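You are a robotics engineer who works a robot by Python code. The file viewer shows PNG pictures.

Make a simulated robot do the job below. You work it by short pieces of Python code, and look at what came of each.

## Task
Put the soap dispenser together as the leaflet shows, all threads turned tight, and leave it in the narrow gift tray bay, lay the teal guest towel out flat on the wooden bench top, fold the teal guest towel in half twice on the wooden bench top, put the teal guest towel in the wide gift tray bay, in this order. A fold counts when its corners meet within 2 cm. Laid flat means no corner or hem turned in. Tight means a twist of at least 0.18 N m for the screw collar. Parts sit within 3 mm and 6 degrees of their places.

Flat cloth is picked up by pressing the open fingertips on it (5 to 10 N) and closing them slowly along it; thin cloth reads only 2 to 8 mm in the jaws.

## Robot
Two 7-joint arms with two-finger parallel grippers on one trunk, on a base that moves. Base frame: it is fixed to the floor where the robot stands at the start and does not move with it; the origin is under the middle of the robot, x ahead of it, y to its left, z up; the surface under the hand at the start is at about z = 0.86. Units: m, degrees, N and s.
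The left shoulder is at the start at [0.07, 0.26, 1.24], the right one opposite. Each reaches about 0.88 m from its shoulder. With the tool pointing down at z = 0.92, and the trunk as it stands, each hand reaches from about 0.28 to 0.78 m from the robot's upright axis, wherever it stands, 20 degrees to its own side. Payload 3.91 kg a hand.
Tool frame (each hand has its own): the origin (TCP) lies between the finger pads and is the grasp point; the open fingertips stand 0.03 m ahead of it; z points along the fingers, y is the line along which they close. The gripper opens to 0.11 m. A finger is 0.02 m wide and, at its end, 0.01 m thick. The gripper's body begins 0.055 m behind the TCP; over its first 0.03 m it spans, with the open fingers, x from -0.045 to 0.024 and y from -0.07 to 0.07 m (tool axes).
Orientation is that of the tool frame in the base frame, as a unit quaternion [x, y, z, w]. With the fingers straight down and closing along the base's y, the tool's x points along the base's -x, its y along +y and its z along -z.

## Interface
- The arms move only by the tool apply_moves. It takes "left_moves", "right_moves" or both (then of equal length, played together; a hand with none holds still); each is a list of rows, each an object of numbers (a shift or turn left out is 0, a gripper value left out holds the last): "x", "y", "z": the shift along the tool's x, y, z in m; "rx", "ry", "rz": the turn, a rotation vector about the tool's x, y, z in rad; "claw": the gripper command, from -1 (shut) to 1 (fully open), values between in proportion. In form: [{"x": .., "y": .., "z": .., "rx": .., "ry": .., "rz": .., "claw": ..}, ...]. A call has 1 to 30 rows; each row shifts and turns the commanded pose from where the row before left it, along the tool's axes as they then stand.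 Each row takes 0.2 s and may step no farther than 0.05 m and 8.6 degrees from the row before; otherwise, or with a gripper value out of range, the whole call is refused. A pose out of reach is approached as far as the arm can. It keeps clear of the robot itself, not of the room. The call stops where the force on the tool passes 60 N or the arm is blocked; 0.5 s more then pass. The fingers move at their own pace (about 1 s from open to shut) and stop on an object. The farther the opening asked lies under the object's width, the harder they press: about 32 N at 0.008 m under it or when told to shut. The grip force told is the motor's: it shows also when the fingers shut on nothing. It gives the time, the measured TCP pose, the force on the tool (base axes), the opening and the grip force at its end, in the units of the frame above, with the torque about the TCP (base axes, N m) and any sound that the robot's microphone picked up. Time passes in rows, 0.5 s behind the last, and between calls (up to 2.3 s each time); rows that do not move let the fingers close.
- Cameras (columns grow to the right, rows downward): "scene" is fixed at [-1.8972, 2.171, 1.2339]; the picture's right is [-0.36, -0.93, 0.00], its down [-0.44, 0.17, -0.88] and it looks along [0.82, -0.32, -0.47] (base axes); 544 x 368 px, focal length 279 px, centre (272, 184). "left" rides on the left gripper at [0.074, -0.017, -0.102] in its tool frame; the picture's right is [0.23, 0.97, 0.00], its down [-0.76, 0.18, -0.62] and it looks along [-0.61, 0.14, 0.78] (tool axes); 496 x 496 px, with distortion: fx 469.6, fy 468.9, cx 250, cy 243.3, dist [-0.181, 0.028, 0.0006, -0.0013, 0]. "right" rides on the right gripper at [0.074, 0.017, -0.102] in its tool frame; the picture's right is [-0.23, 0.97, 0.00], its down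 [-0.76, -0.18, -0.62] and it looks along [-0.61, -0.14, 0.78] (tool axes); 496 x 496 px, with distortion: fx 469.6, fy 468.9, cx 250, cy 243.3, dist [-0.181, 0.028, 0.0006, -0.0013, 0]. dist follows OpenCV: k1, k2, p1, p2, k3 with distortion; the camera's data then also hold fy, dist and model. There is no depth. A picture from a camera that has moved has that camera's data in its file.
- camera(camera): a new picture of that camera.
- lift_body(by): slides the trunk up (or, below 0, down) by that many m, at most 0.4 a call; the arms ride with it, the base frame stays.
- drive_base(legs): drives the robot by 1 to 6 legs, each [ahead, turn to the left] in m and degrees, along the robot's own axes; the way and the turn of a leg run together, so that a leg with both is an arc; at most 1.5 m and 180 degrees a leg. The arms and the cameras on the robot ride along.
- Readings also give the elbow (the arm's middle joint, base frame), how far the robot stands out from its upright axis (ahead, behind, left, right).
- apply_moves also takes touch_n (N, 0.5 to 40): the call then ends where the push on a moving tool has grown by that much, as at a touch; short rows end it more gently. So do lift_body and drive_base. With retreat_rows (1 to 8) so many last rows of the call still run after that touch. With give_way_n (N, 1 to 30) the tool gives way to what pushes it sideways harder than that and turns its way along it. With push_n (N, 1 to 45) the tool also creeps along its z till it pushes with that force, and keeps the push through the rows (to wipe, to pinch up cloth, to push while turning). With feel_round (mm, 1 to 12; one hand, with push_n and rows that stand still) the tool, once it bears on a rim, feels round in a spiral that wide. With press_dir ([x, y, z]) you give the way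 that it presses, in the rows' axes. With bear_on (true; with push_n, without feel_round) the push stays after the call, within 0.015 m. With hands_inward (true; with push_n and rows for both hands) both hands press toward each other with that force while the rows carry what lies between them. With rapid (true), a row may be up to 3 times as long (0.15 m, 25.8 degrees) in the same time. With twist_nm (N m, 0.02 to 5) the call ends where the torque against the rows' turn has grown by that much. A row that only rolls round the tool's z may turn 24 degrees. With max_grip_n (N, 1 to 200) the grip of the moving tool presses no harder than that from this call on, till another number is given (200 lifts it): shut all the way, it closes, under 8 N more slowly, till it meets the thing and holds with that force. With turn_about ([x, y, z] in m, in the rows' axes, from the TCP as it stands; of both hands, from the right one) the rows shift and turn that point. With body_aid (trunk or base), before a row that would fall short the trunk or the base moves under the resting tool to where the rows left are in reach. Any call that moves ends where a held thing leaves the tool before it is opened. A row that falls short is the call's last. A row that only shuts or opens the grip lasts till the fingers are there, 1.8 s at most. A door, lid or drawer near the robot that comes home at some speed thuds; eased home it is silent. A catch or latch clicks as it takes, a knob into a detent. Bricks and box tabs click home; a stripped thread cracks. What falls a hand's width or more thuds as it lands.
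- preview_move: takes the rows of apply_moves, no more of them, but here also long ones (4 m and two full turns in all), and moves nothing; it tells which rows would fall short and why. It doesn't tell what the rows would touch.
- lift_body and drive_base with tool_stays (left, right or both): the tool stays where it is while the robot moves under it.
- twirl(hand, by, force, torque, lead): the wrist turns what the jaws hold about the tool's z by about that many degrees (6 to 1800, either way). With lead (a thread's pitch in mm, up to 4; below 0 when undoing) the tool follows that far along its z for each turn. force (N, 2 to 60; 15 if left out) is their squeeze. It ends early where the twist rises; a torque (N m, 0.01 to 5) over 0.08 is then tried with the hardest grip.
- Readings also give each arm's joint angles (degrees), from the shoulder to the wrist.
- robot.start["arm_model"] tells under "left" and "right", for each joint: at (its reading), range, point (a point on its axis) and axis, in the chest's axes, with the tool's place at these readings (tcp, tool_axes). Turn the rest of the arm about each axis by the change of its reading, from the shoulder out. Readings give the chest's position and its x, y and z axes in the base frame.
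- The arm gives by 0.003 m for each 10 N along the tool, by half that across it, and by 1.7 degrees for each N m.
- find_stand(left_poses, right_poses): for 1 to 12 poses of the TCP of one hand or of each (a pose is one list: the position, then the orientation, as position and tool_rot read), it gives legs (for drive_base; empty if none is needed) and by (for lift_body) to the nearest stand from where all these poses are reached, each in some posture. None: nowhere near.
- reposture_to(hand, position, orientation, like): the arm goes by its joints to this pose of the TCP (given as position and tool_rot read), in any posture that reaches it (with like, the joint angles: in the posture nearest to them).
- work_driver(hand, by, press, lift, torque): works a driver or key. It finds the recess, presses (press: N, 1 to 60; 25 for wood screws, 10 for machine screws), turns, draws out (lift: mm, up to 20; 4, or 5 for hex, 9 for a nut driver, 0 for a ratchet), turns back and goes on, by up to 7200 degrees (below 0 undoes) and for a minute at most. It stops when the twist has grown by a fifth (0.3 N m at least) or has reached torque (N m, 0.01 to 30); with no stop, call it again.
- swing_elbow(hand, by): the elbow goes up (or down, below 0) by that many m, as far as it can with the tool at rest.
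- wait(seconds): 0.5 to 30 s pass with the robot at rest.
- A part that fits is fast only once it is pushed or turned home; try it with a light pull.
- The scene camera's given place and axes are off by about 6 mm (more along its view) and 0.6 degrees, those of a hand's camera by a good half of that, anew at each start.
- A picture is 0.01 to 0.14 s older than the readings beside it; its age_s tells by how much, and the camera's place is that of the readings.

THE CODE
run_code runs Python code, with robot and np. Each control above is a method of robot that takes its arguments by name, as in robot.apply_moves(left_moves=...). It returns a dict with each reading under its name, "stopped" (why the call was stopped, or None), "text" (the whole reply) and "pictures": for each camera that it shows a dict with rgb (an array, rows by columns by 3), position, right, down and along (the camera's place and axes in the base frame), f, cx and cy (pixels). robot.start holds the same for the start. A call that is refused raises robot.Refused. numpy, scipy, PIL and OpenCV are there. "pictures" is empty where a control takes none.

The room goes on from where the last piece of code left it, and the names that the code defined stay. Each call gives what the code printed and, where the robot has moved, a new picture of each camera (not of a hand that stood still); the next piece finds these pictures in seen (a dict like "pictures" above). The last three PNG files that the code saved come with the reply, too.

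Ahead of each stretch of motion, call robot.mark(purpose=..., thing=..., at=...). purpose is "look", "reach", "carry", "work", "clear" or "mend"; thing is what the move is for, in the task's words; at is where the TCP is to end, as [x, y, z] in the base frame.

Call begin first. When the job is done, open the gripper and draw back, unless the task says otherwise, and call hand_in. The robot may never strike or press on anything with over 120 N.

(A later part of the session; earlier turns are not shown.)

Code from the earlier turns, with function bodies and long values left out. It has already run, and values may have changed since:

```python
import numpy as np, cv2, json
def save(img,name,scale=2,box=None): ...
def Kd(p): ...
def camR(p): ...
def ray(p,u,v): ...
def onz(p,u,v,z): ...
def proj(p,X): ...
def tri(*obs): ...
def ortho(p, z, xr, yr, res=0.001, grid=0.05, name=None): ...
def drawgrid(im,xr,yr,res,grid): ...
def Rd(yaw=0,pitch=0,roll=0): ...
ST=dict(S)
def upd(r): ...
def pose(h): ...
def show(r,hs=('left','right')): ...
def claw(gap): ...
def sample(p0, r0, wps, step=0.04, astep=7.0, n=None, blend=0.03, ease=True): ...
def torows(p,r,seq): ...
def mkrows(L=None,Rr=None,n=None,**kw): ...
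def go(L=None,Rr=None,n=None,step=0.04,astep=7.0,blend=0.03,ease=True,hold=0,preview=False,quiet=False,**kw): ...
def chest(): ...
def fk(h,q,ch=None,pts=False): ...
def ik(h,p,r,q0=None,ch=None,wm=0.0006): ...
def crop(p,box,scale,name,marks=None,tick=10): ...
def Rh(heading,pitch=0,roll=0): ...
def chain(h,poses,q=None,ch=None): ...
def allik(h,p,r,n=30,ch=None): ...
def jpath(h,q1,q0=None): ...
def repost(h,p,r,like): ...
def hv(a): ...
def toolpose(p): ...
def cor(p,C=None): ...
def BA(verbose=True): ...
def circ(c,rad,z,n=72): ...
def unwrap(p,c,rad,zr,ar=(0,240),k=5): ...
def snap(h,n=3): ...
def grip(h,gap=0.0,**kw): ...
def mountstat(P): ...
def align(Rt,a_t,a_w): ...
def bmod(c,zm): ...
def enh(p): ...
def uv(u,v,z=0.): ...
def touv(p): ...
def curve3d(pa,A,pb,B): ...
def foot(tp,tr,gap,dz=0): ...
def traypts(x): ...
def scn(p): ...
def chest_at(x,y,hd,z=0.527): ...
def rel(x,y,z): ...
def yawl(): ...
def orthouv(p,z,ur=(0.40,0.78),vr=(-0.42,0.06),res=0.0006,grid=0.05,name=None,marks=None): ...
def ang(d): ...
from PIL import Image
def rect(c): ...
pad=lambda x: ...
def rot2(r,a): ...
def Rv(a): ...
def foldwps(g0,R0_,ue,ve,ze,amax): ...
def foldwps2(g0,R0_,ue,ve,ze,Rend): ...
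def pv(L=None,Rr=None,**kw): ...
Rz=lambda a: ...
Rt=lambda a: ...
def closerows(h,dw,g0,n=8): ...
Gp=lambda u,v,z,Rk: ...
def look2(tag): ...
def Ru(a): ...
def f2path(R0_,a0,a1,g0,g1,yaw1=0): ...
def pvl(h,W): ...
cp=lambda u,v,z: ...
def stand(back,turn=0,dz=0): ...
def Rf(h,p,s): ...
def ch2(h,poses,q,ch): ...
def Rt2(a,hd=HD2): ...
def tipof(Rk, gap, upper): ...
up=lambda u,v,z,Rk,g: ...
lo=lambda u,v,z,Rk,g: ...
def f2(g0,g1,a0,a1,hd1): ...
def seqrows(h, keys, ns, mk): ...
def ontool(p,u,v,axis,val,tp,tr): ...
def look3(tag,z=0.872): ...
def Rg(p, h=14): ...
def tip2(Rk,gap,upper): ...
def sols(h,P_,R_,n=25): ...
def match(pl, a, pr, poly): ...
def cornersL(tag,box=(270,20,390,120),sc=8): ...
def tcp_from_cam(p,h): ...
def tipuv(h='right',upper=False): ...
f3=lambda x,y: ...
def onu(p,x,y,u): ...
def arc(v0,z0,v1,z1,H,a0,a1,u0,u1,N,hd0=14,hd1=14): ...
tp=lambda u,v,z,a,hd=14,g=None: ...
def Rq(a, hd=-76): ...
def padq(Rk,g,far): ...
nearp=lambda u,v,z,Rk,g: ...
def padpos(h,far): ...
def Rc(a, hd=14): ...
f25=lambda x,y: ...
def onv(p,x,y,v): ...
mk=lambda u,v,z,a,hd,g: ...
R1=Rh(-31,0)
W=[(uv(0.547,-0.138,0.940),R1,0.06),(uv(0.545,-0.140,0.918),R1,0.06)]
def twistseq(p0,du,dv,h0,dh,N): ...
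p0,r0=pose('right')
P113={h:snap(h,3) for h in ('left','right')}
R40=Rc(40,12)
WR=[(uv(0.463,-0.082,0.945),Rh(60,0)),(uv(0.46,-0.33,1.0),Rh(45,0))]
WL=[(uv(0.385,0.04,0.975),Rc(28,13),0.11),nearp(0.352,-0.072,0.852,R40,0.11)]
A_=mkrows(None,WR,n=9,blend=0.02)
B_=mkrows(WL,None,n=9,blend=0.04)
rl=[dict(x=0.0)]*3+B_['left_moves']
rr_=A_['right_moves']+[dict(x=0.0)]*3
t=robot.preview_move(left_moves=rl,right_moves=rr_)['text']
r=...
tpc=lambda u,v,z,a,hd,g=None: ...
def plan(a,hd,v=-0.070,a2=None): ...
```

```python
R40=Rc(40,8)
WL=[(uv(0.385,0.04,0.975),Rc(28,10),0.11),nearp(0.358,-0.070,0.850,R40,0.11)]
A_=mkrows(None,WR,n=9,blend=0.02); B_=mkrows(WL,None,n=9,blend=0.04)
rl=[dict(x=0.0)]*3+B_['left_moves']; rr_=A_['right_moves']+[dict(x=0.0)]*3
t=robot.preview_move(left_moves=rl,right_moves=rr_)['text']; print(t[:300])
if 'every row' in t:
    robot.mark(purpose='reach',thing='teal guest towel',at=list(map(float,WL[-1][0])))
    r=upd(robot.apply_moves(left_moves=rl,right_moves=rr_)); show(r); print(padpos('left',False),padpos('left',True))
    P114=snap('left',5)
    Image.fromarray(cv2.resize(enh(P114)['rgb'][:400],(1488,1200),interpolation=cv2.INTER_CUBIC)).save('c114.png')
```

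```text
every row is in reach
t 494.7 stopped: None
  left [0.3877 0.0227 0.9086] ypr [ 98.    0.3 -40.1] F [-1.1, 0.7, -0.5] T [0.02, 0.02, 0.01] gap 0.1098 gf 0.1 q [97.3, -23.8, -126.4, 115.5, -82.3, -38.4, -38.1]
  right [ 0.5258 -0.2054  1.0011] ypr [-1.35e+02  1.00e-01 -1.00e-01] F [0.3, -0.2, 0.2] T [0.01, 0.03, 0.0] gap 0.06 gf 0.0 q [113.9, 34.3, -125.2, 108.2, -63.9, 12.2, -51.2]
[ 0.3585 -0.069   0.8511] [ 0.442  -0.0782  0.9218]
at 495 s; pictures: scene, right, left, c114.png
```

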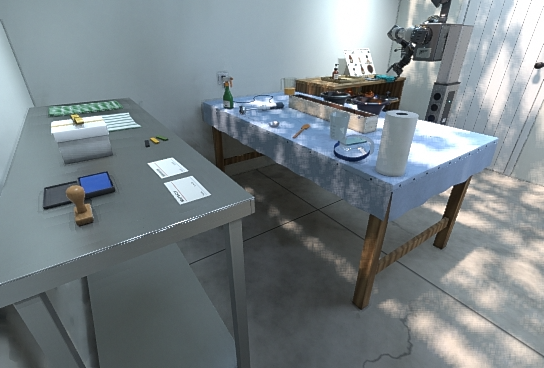

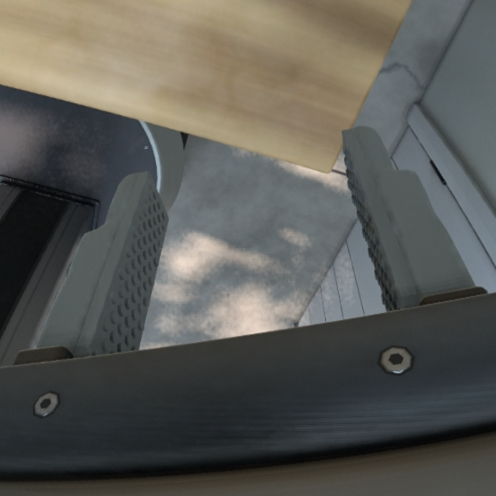

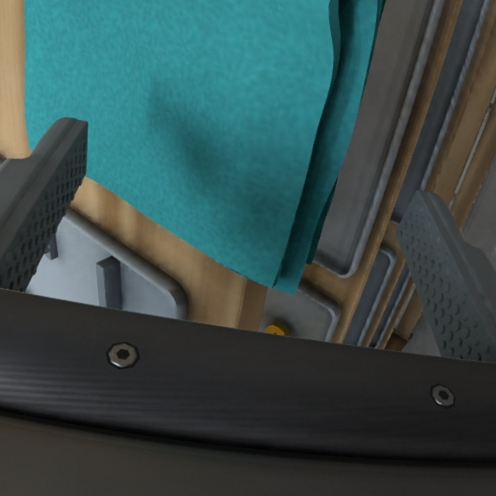

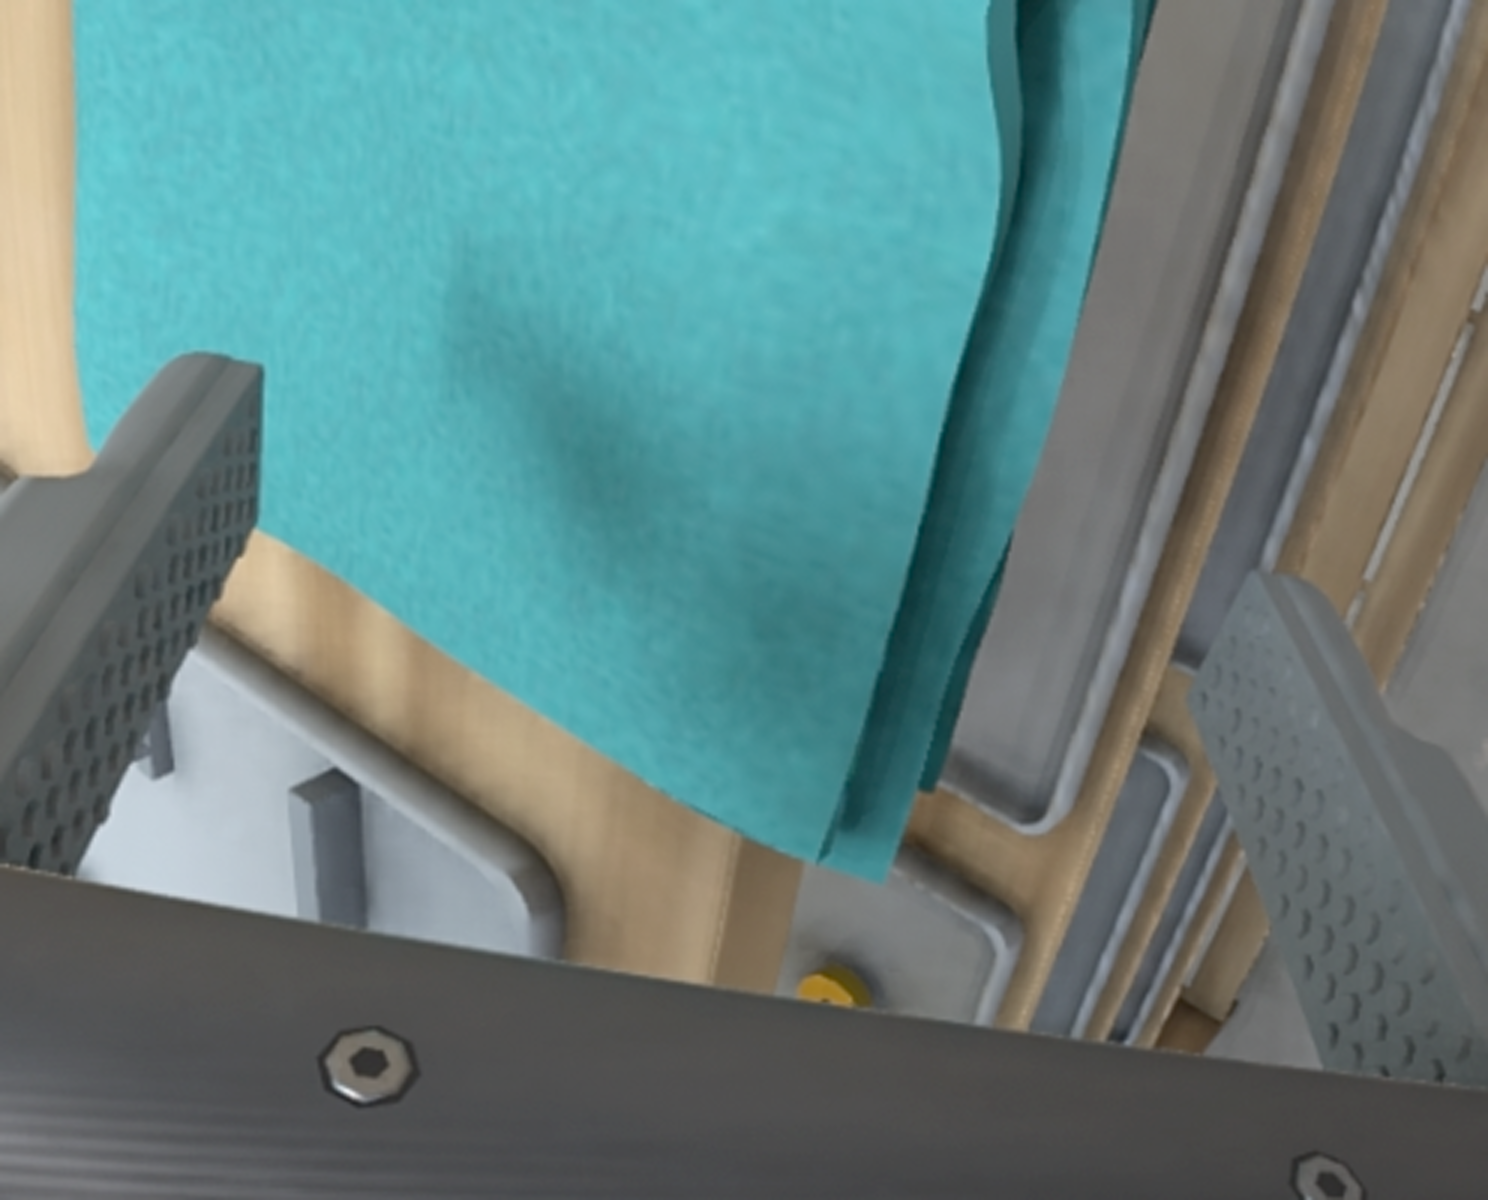

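```python
p=cor(P114); q=cor(P113['right']); print(touv(p['position']))
for nm,a,b in [('A',f3(888,882),(20.5,245)),('D',f3(818,861),(38,274))]:
    X,e=tri((p,*a),(q,*b)); print(nm,touv(X),e)
print('edge',[touv(onz(p,*f3(*a),0.861)) for a in [(735,845),(712,985)]])
print('third',[touv(onz(p,*f3(934,791),z)) for z in (0.85,0.856,0.862)])
for a in [(1065,385),(1110,170),(1130,20)]: print('Aedge',[touv(onz(p,*f3(*a),z)) for z in (0.86,0.868)])
for a in [(900,600),(960,360),(1000,200)]: print('Dedge',[touv(onz(p,*f3(*a),z)) for z in (0.872,0.88)])
for a in [(260,532),(450,655),(650,782)]: print('left',touv(onz(p,*f3(*a),0.878)))
for a in [(75,20),(78,380)]: print('fold',touv(onz(p,*f3(*a),0.895)))
```

```text
[ 0.3217 -0.1442  0.9999]
A [ 0.3835 -0.0238  0.8692] [0.0011, 0.0011]
D [ 0.387  -0.0342  0.8829] [0.0002, 0.0002]
edge [array([ 0.4141, -0.0075,  0.861 ]), array([0.4137, 0.0227, 0.861 ])]
third [array([ 0.3894, -0.0273,  0.85  ]), array([ 0.3867, -0.0319,  0.856 ]), array([ 0.384 , -0.0366,  0.862 ])]
Aedge [array([ 0.3822, -0.0936,  0.86  ]), array([ 0.3788, -0.0965,  0.868 ])]
Aedge [array([ 0.3834, -0.1174,  0.86  ]), array([ 0.3799, -0.1189,  0.868 ])]
Aedge [array([ 0.3852, -0.1325,  0.86  ]), array([ 0.3816, -0.1331,  0.868 ])]
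Dedge [array([ 0.39  , -0.0663,  0.872 ]), array([ 0.3857, -0.0712,  0.88  ])]
Dedge [array([ 0.3894, -0.0962,  0.872 ]), array([ 0.3851, -0.0992,  0.88  ])]
Dedge [array([ 0.3889, -0.1135,  0.872 ]), array([ 0.3847, -0.1155,  0.88  ])]
left [ 0.5115 -0.0249  0.878 ]
left [ 0.4606 -0.0251  0.878 ]
left [ 0.4185 -0.0256  0.878 ]
fold [ 0.5325 -0.1085  0.895 ]
fold [ 0.54   -0.0478  0.895 ]
at 495 s; pictures: none, as the robot has not moved
```

```python
mk=lambda u,z,a,hd,g: nearp(u,-0.070,z,Rc(a,hd),g)
keys=[(0.3585,0.851,40,8,0.11),(0.374,0.825,40,8,0.11),(0.398,0.824,40,8,0.11),(0.405,0.838,39,9,0.10),(0.406,0.870,34,12,0.05)]
rows,seq=seqrows('left',keys,[2,2,1,4],mk)
for s in seq: print(touv(s[0]+padq(s[1],s[2],False)),touv(s[0]+padq(s[1],s[2],True)))
t=robot.preview_move(left_moves=rows)['text']; print(t[:200])
if 'every row' in t:
    robot.mark(purpose='reach',thing='teal guest towel',at=list(map(float,mk(0.406,0.872,34,12,0.014)[0])))
    r=upd(robot.apply_moves(left_moves=rows)); show(r,['left']); print(padpos('left',False),padpos('left',True))
    P115=snap('left',4)
    Image.fromarray(cv2.resize(enh(P115)['rgb'][:400],(1488,1200),interpolation=cv2.INTER_CUBIC)).save('c115.png')
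```

```text
[ 0.3662 -0.07    0.838 ] [ 0.4501 -0.0788  0.9087]
[ 0.374 -0.07   0.825] [ 0.4578 -0.0788  0.8957]
[ 0.386  -0.07    0.8245] [ 0.4698 -0.0788  0.8952]
[ 0.398 -0.07   0.824] [ 0.4818 -0.0788  0.8947]
[ 0.405 -0.07   0.838] [ 0.4824 -0.0768  0.9009]
[ 0.4053 -0.07    0.846 ] [ 0.4742 -0.0751  0.8996]
[ 0.4055 -0.07    0.854 ] [ 0.4657 -0.0737  0.8986]
[ 0.4058 -0.07    0.862 ] [ 0.4567 -0.0724  0.8981]
[ 0.406 -0.07   0.87 ] [ 0.4474 -0.0714  0.898 ]
every row is in reach
t 497.0 stopped: None
  left [0.4156 0.0279 0.9083] ypr [102.1  -0.4 -34.1] F [-0.3, -0.1, -0.2] T [0.01, -0.02, 0.0] gap 0.0815 gf 0.2 q [97.3, -16.9, -122.6, 109.2, -74.9, -32.6, -51.6]
[ 0.3925 -0.0732  0.8614] [ 0.46   -0.0751  0.9072]
at 498 s; pictures: scene, left, c115.png
```

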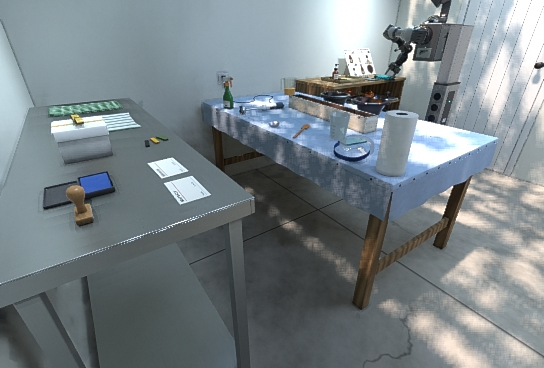

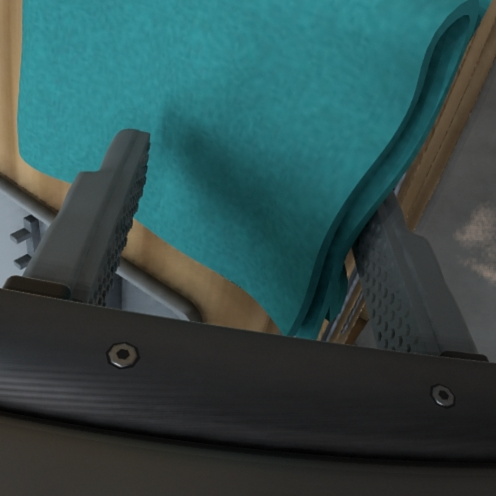

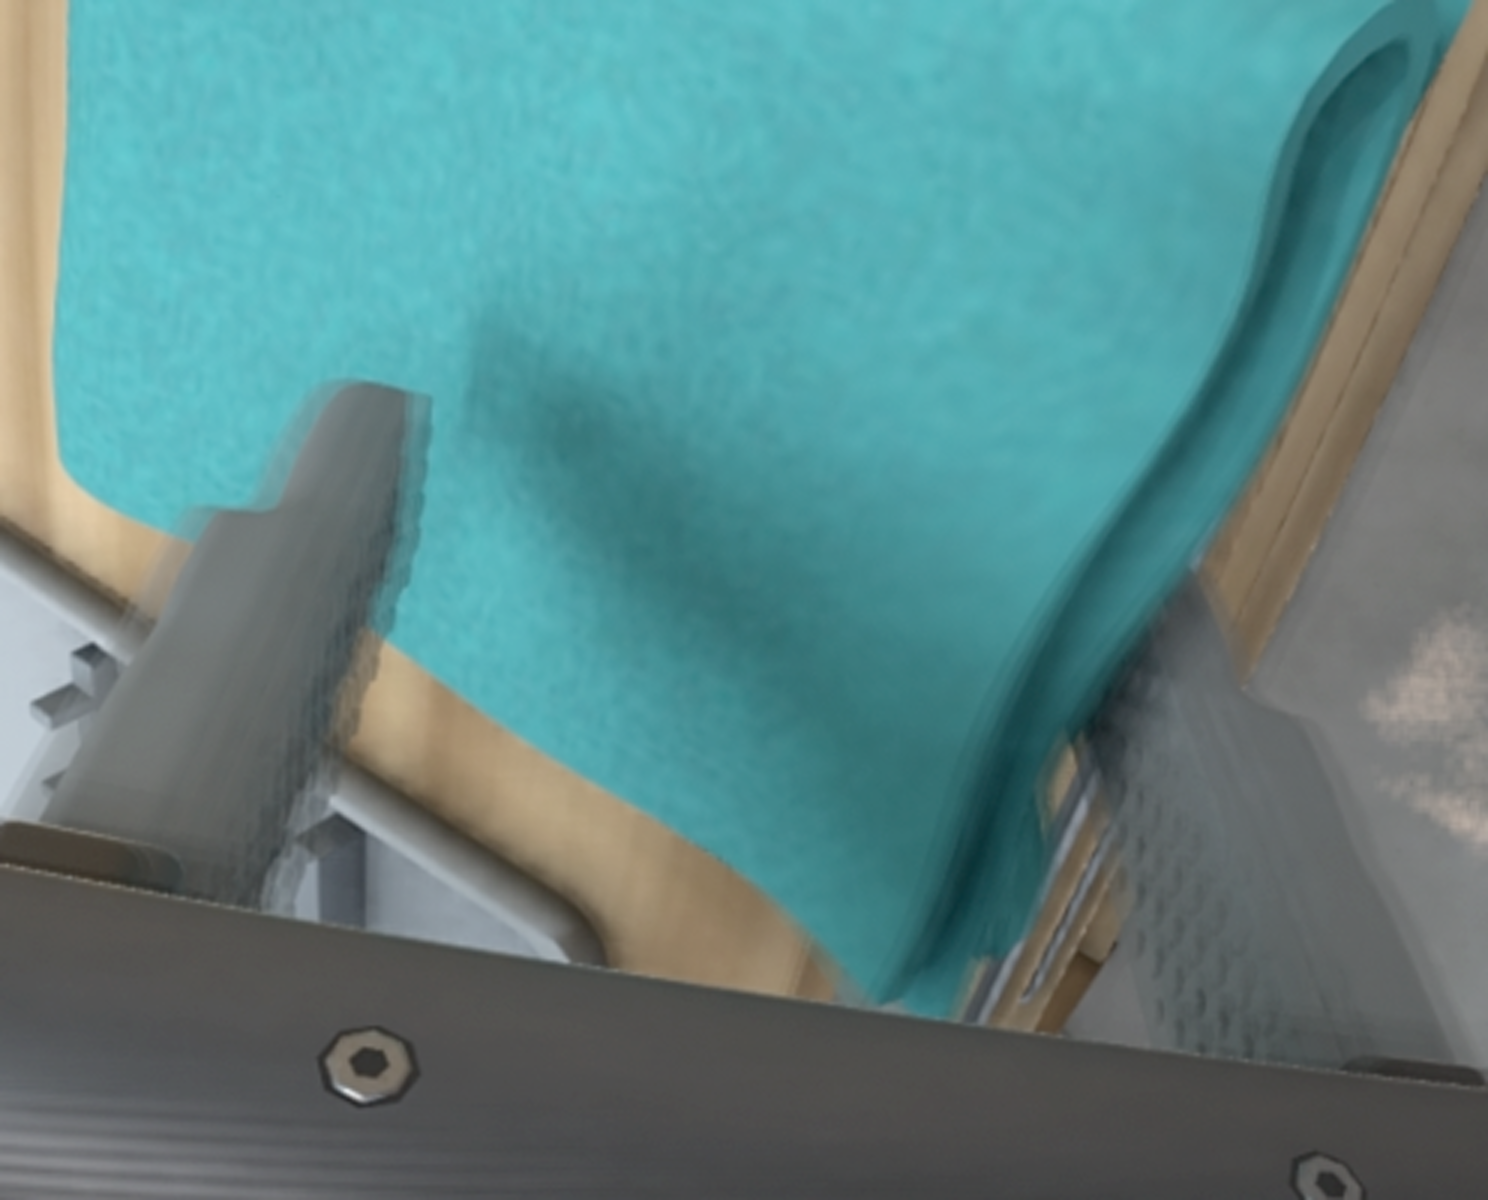

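```python
r=upd(robot.wait(seconds=0.5)); show(r,['left']); print(padpos('left',False),padpos('left',True))
P116=snap('left',4)
Image.fromarray(cv2.resize(enh(P116)['rgb'][:400],(1488,1200),interpolation=cv2.INTER_CUBIC)).save('c116.png')
```

```text
t 499.3 stopped: None
  left [0.4158 0.028  0.9076] ypr [102.   -0.4 -33.9] F [-0.2, 0.9, -0.1] T [0.0, 0.03, -0.01] gap 0.05 gf 0.3 q [97.3, -16.9, -122.5, 109.1, -74.8, -32.4, -51.8]
[ 0.4057 -0.0735  0.8696] [ 0.4471 -0.0748  0.8975]
at 499 s; pictures: scene, left, c116.png
```

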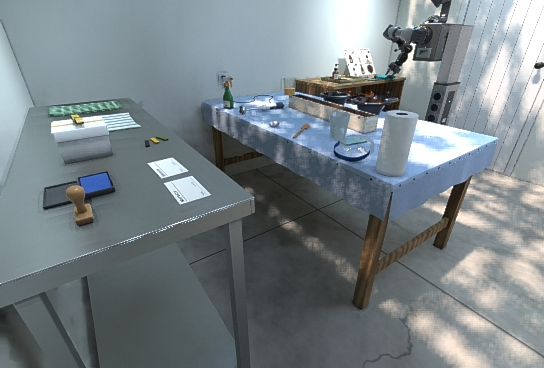

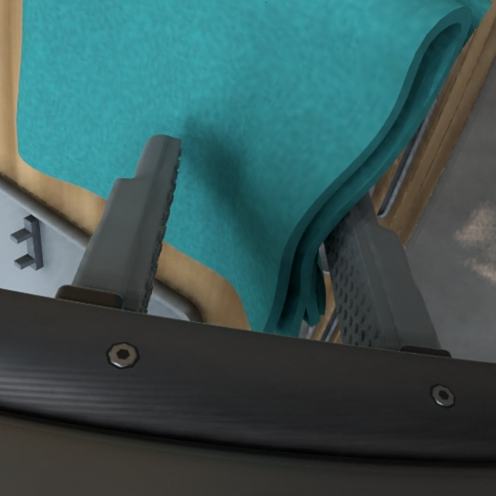

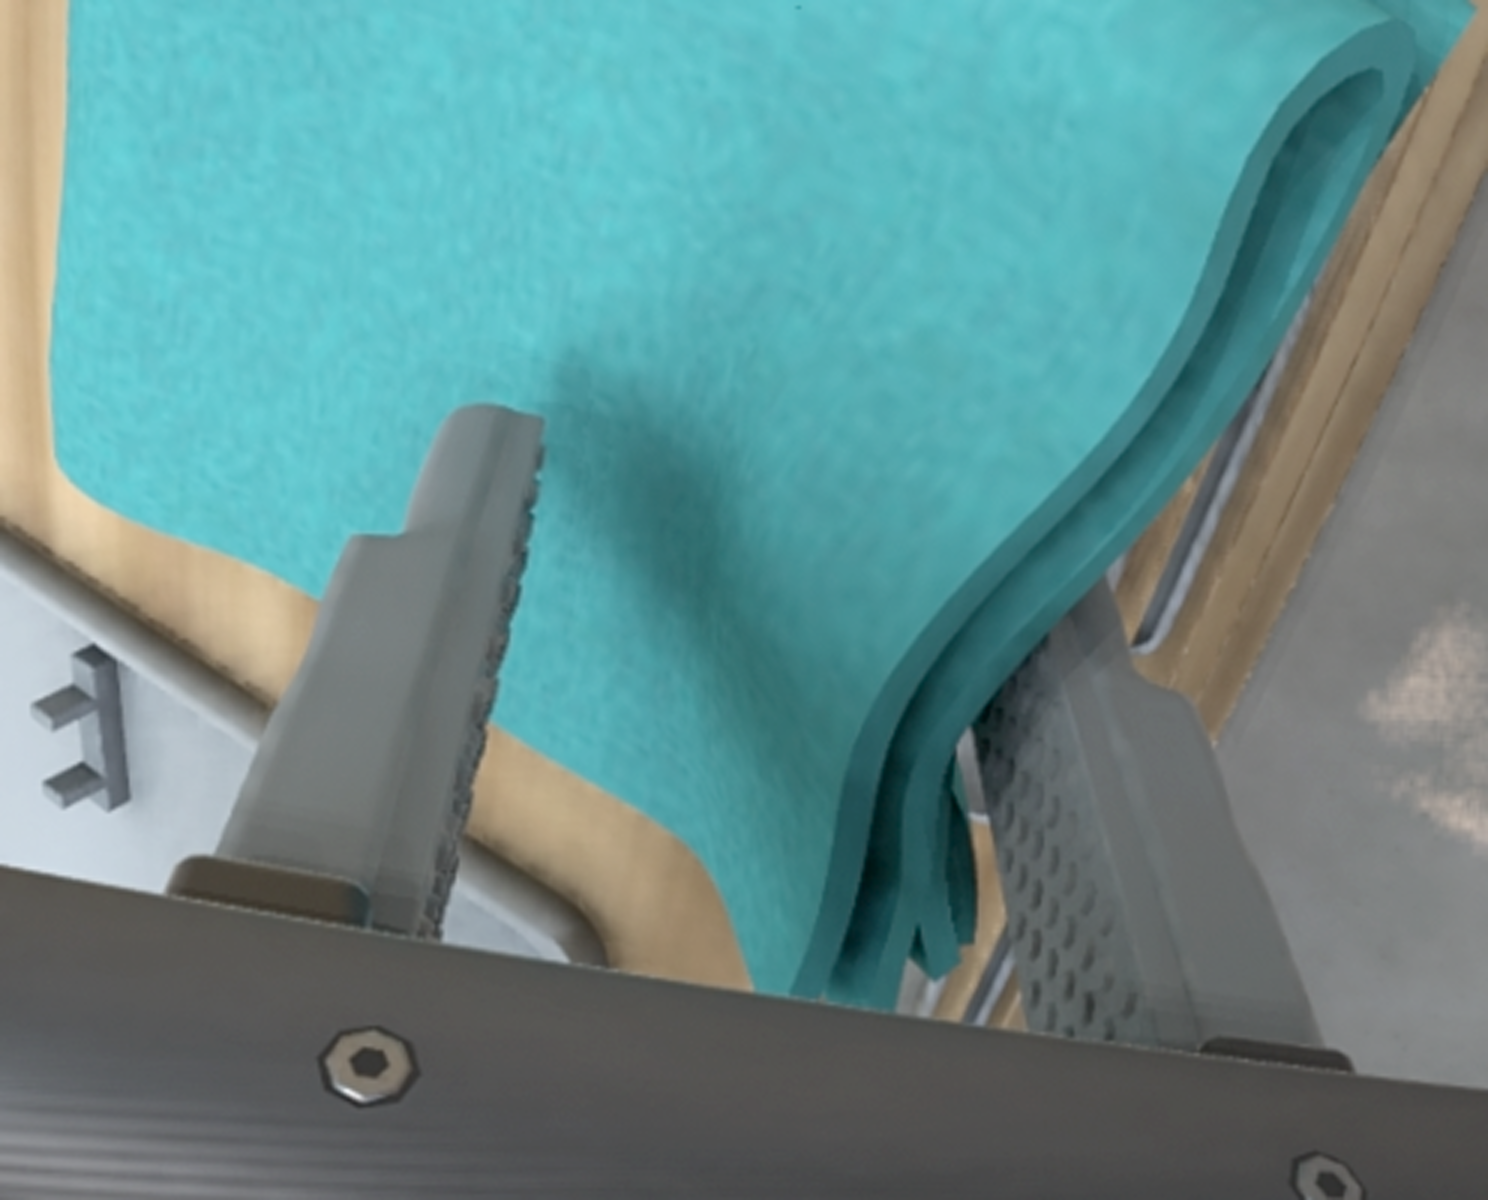

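```python
p=cor(P116); print(touv(p['position']))
for nm,a,v in [('Ccorner',(974,943),-0.028),('Bcorner',(940,980),-0.031),('Cedge',(958,790),-0.05),('Aedge',(1050,630),-0.083),('Dedge',(900,670),-0.07),('Dbend',(690,850),-0.03)]:
    print(nm,onv(p,*f3(*a),v))
pp,rr=pose('left')
pts=[pp+rr.apply([x,s*0.025,z]) for x in (-0.01,0.01) for z in (0.029,0.019,0.009) for s in (-1,1)]
crop(enh(P116),(240,150,420,350),5,'c116b.png',marks=proj(p,pts));
```

```text
[ 0.3648 -0.148   1.005 ]
Ccorner [ 0.3894 -0.028   0.8719]
Bcorner [ 0.3891 -0.031   0.884 ]
Cedge [ 0.3978 -0.05    0.8747]
Aedge [ 0.3911 -0.083   0.8895]
Dedge [ 0.4046 -0.07    0.8881]
Dbend [ 0.4243 -0.03    0.8864]
at 499 s; pictures: c116b.png
```

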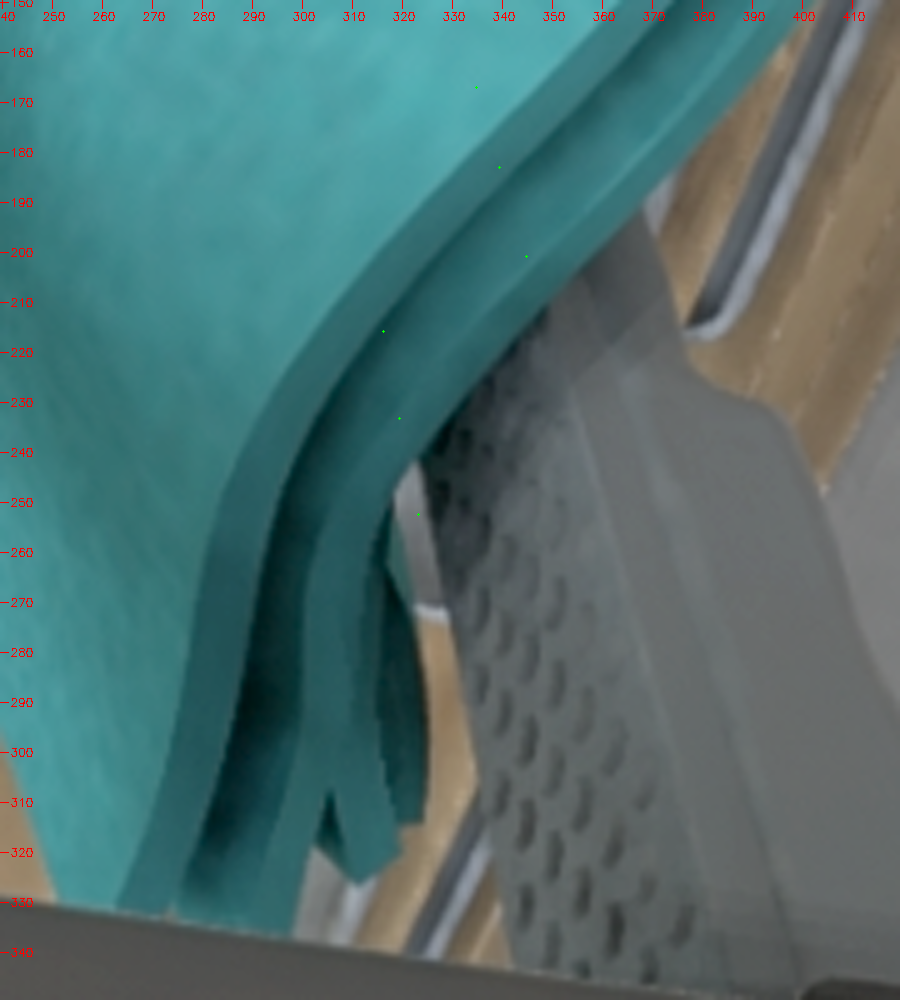

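```python
mk=lambda u,z,a,hd,g: nearp(u,-0.072,z,Rc(a,hd),g)
keys=[(0.4057,0.8696,34,12,0.05),(0.394,0.860,37,10,0.078),(0.383,0.843,39,9,0.102),(0.399,0.825,39.5,9,0.104),(0.403,0.846,38,10,0.104),(0.406,0.871,34,12,0.104)]
rows,seq=seqrows('left',keys,[2,2,3,2,3],mk)
for s in seq: print(touv(s[0]+padq(s[1],s[2],False)),touv(s[0]+padq(s[1],s[2],True)))
t=robot.preview_move(left_moves=rows)['text']; print(t[:200])
if 'every row' in t:
    robot.mark(purpose='mend',thing='teal guest towel',at=list(map(float,mk(0.406,0.872,34,12,0.014)[0])))
    r=upd(robot.apply_moves(left_moves=rows,max_grip_n=200)); show(r,['left']); print(padpos('left',False),padpos('left',True))
    P117=snap('left',4); p=cor(P117); pp,rr=pose('left'); g=ST['left_finger_gap']
    pts=[pp+rr.apply([x,s*g/2,z]) for x in (-0.01,0.01) for z in (0.029,0.019,0.009,-0.001) for s in (-1,1)]
    im=crop(enh(P117),(250,50,496,360),4,None)
    for a,b in proj(p,pts): cv2.circle(im,(int((a-250+.5)*4),int((b-50+.5)*4)),3,(255,0,0),-1)
    Image.fromarray(im).save('c117.png')
```

```text
[ 0.3998 -0.072   0.8648] [ 0.4519 -0.0747  0.902 ]
[ 0.394 -0.072  0.86 ] [ 0.4561 -0.0763  0.9069]
[ 0.3885 -0.072   0.8515] [ 0.4592 -0.0776  0.9069]
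[ 0.383 -0.072  0.843] [ 0.462  -0.0789  0.9072]
[ 0.3883 -0.072   0.837 ] [ 0.4676 -0.0789  0.9018]
[ 0.3937 -0.072   0.831 ] [ 0.4733 -0.079   0.8965]
[ 0.399 -0.072  0.825] [ 0.4789 -0.079   0.8912]
[ 0.401  -0.072   0.8355] [ 0.4819 -0.0784  0.9006]
[ 0.403 -0.072  0.846] [ 0.4848 -0.0777  0.91  ]
[ 0.404  -0.072   0.8543] [ 0.4873 -0.0769  0.9164]
[ 0.405  -0.072   0.8627] [ 0.4898 -0.0759  0.9228]
[ 0.406 -0.072  0.871] [ 0.4922 -0.075   0.9292]
every row is in reach
t 502.0 stopped: None
  left [0.4382 0.0353 0.9236] ypr [ 1.018e+02  1.000e-01 -3.430e+01] F [0.5, -0.7, -0.3] T [-0.01, -0.04, 0.01] gap 0.1031 gf 0.0 q [99.1, -14.5, -121.4, 107.0, -73.1, -30.7, -57.5]
[ 0.4075 -0.0706  0.8706] [ 0.4926 -0.0741  0.9286]
at 502 s; pictures: scene, left, c117.png
```

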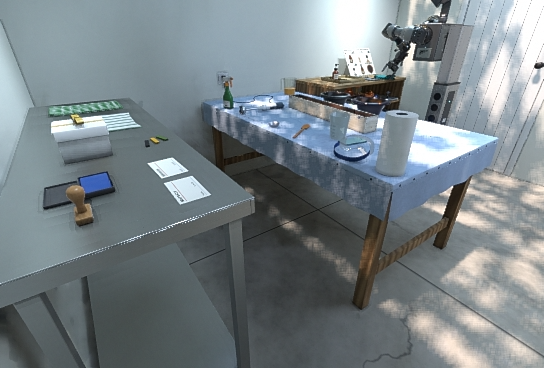

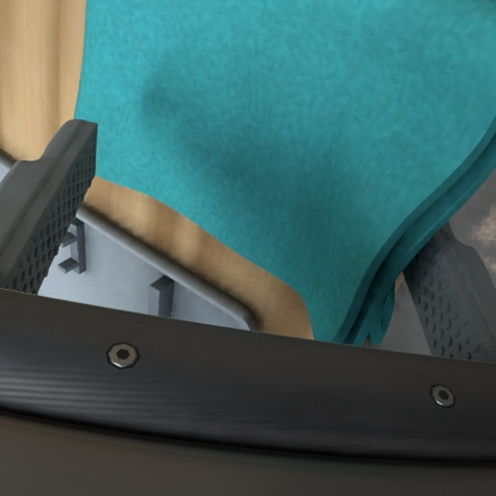

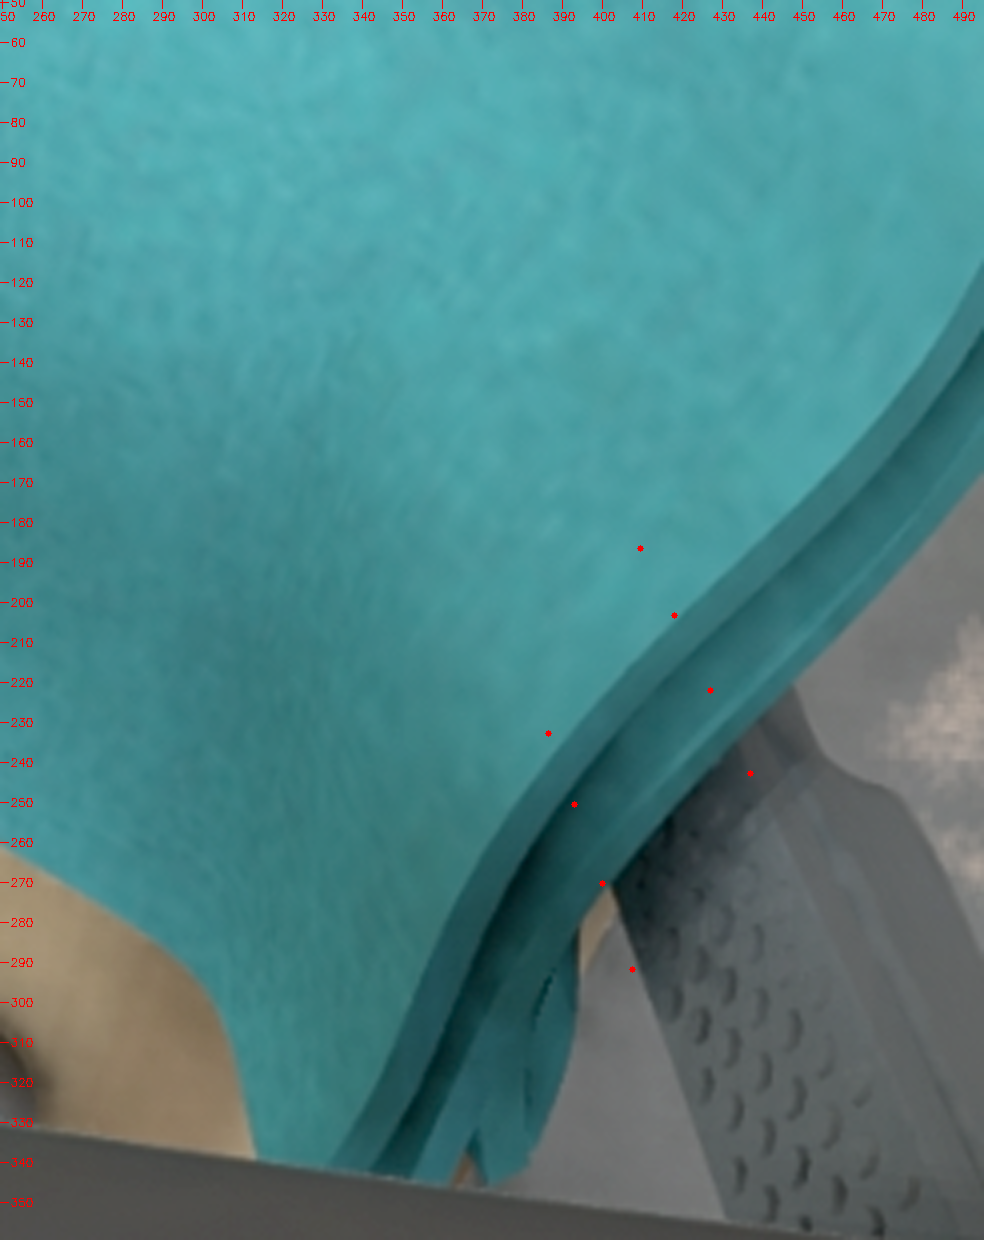

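```python
p=cor(P117); print('Cedge',onv(p,393,290,-0.053),'Ccorner',onv(p,381,340,-0.028))
rows,seq=seqrows('left',[(0.4068,0.871,34,12,0.104),(0.4068,0.872,34,12,0.020)],[8],mk)
robot.mark(purpose='reach',thing='teal guest towel',at=list(map(float,seq[-1][0])))
r=upd(robot.apply_moves(left_moves=rows)); show(r,['left'])
W=[mk(0.4068,0.872,34,12,0.012)]
rows=torows(*pose('left'),[(W[0][0],W[0][1],0.0)])+[dict(claw=-1.0)]
r=upd(robot.apply_moves(left_moves=rows,max_grip_n=20)); show(r,['left']); print(padpos('left',False),padpos('left',True))
P118=snap('left',4)
Image.fromarray(cv2.resize(enh(P118)['rgb'][:400],(1488,1200),interpolation=cv2.INTER_CUBIC)).save('c118.png')
```

```text
Cedge [ 0.3956 -0.053   0.8887] Ccorner [ 0.3911 -0.028   0.8852]
t 503.9 stopped: None
  left [0.4046 0.0274 0.9015] ypr [102.2  -0.  -33.6] F [-0.6, 0.0, -0.6] T [0.0, -0.02, -0.02] gap 0.0201 gf 0.2 q [96.5, -18.1, -122.8, 110.1, -76.4, -32.6, -48.9]
t 504.9 stopped: None
  left [0.4003 0.0258 0.9001] ypr [ 1.019e+02  1.000e-01 -3.450e+01] F [0.5, 1.1, 1.9] T [0.0, -0.01, -0.01] gap 0.0115 gf 12.9 q [96.1, -19.2, -123.5, 110.6, -77.4, -33.4, -47.0]
[ 0.4063 -0.0722  0.8729] [ 0.4158 -0.0725  0.8795]
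at 505 s; pictures: scene, left, c118.png
```

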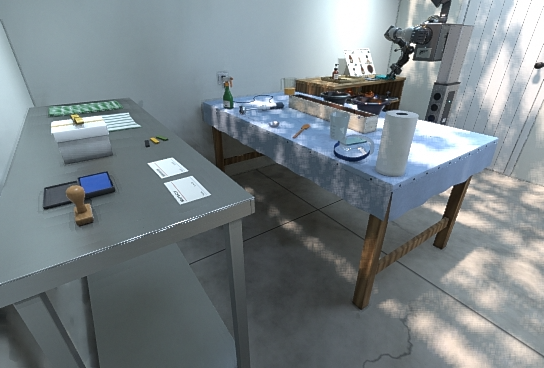

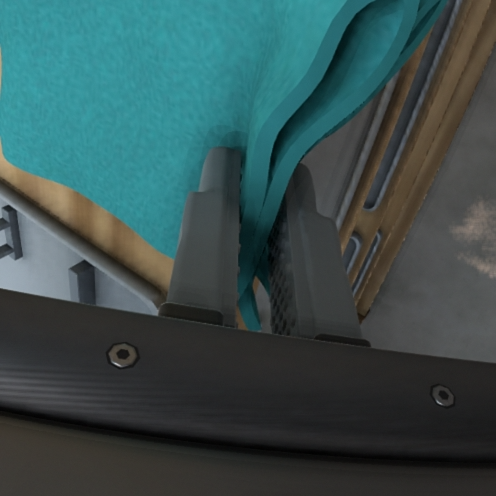

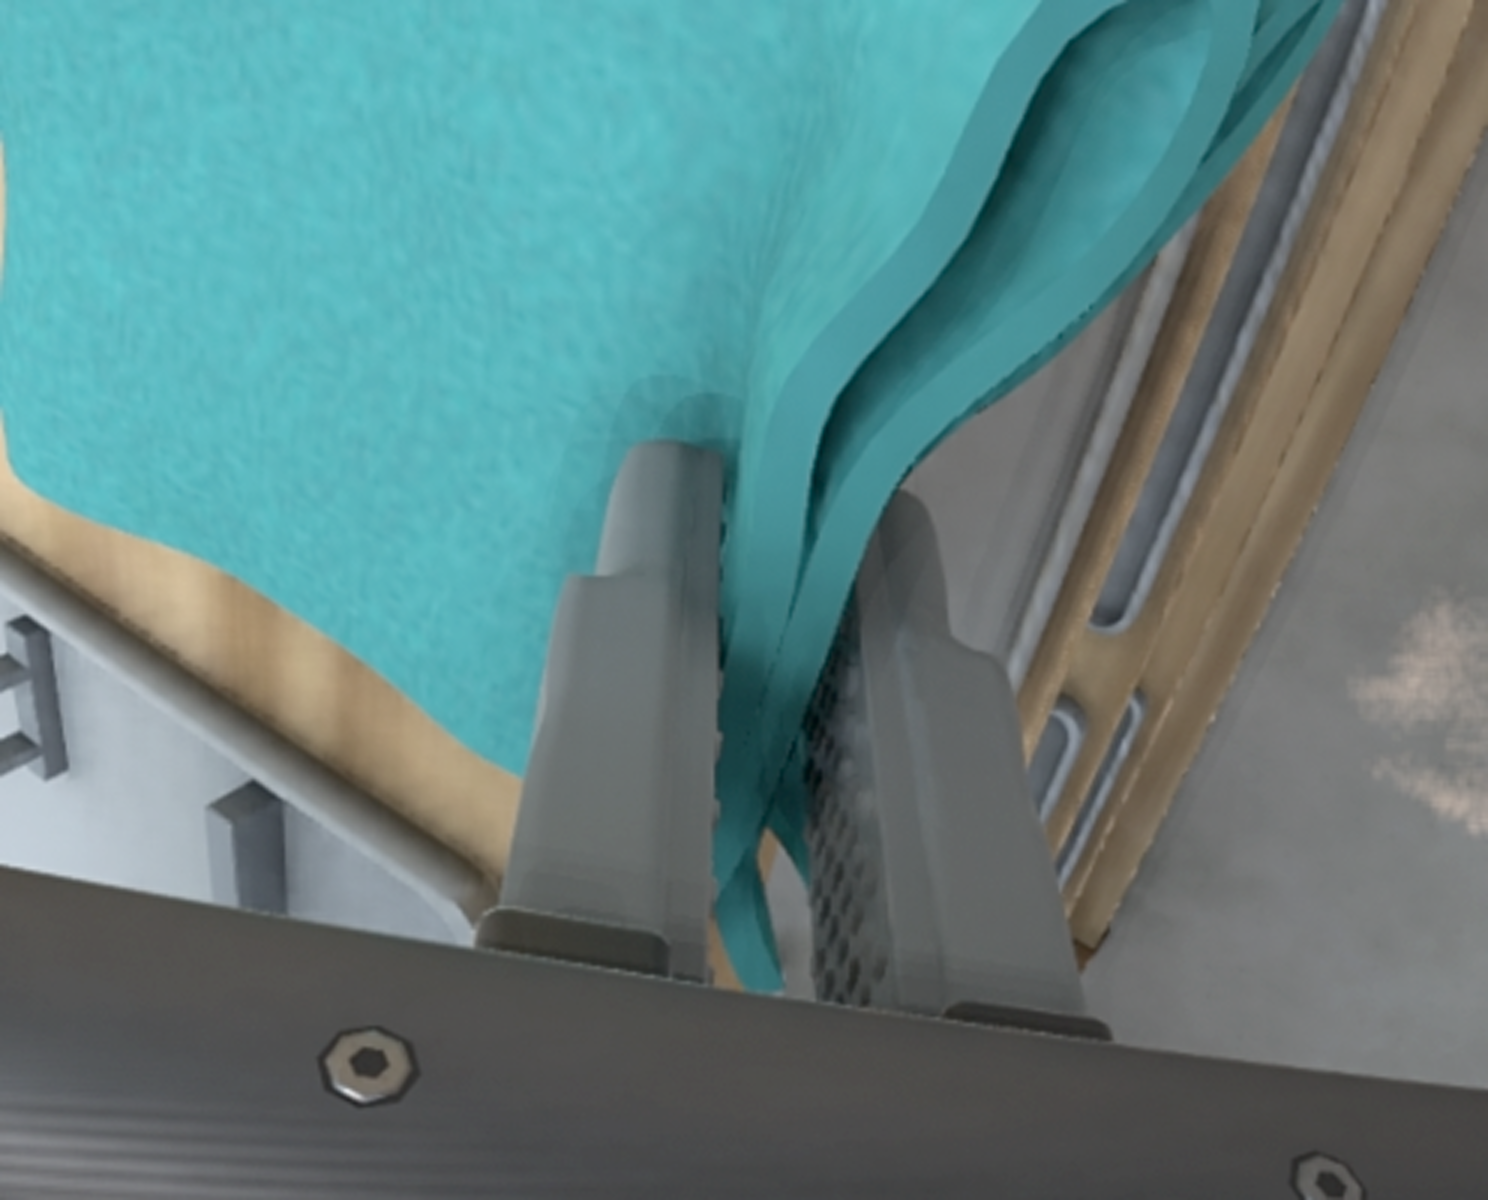

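```python
W=[tpc(0.425,-0.072,0.945,28,12),tpc(0.475,-0.072,1.02,18,12),tpc(0.525,-0.055,1.095,12,12),tpc(0.668,0.315,1.095,12,7)]
Wb=[tpc(0.668,0.317,1.02,14,7),tpc(0.63,0.32,0.965,24,7),tpc(0.585,0.325,0.915,32,7),tpc(0.558,0.327,0.884,36,7)]
t=pv(W,None,step=0.03,blend=0.04); print(t[:200]); print(pvl('left',W+Wb)[:200])
if 'every row' in t:
    robot.mark(purpose='carry',thing='teal guest towel',at=list(map(float,Wb[-1][0])))
    r=go(W,None,step=0.03,blend=0.04)
    P119=snap('left',1); p=cor(P119)
    rim=np.array([[0.415,0.319],[0.671,0.359],[0.635,0.574],[0.379,0.534],[0.415,0.319]])
    pts=np.vstack([np.c_[np.linspace(a,b,30),np.full(30,0.889)] for a,b in zip(rim[:-1],rim[1:])])
    im=cv2.resize(enh(P119)['rgb'][:400],(1240,1000),interpolation=cv2.INTER_CUBIC)
    for a,b in proj(p,pts):
        if abs(a)<2000: cv2.circle(im,(int((a+.5)*2.5),int((b+.5)*2.5)),3,(255,0,0),-1)
    Image.fromarray(im).save('c119.png')
    crop(robot.camera(camera='scene')['pictures']['scene'],(290,10,450,110),7,'s119.png',tick=0)
```

```text
every row is in reach
every row is in reach
t 510.1 stopped: None
  left [0.5657 0.4633 1.1202] ypr [ 97.1  -0.1 -11.5] F [-0.5, 0.6, 0.4] T [0.02, -0.11, 0.09] gap 0.0101 gf 17.5 q [116.9, 23.3, -134.7, 56.1, -63.5, 33.7, -150.6]
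at 511 s; pictures: scene, left, c119.png, s119.png
```

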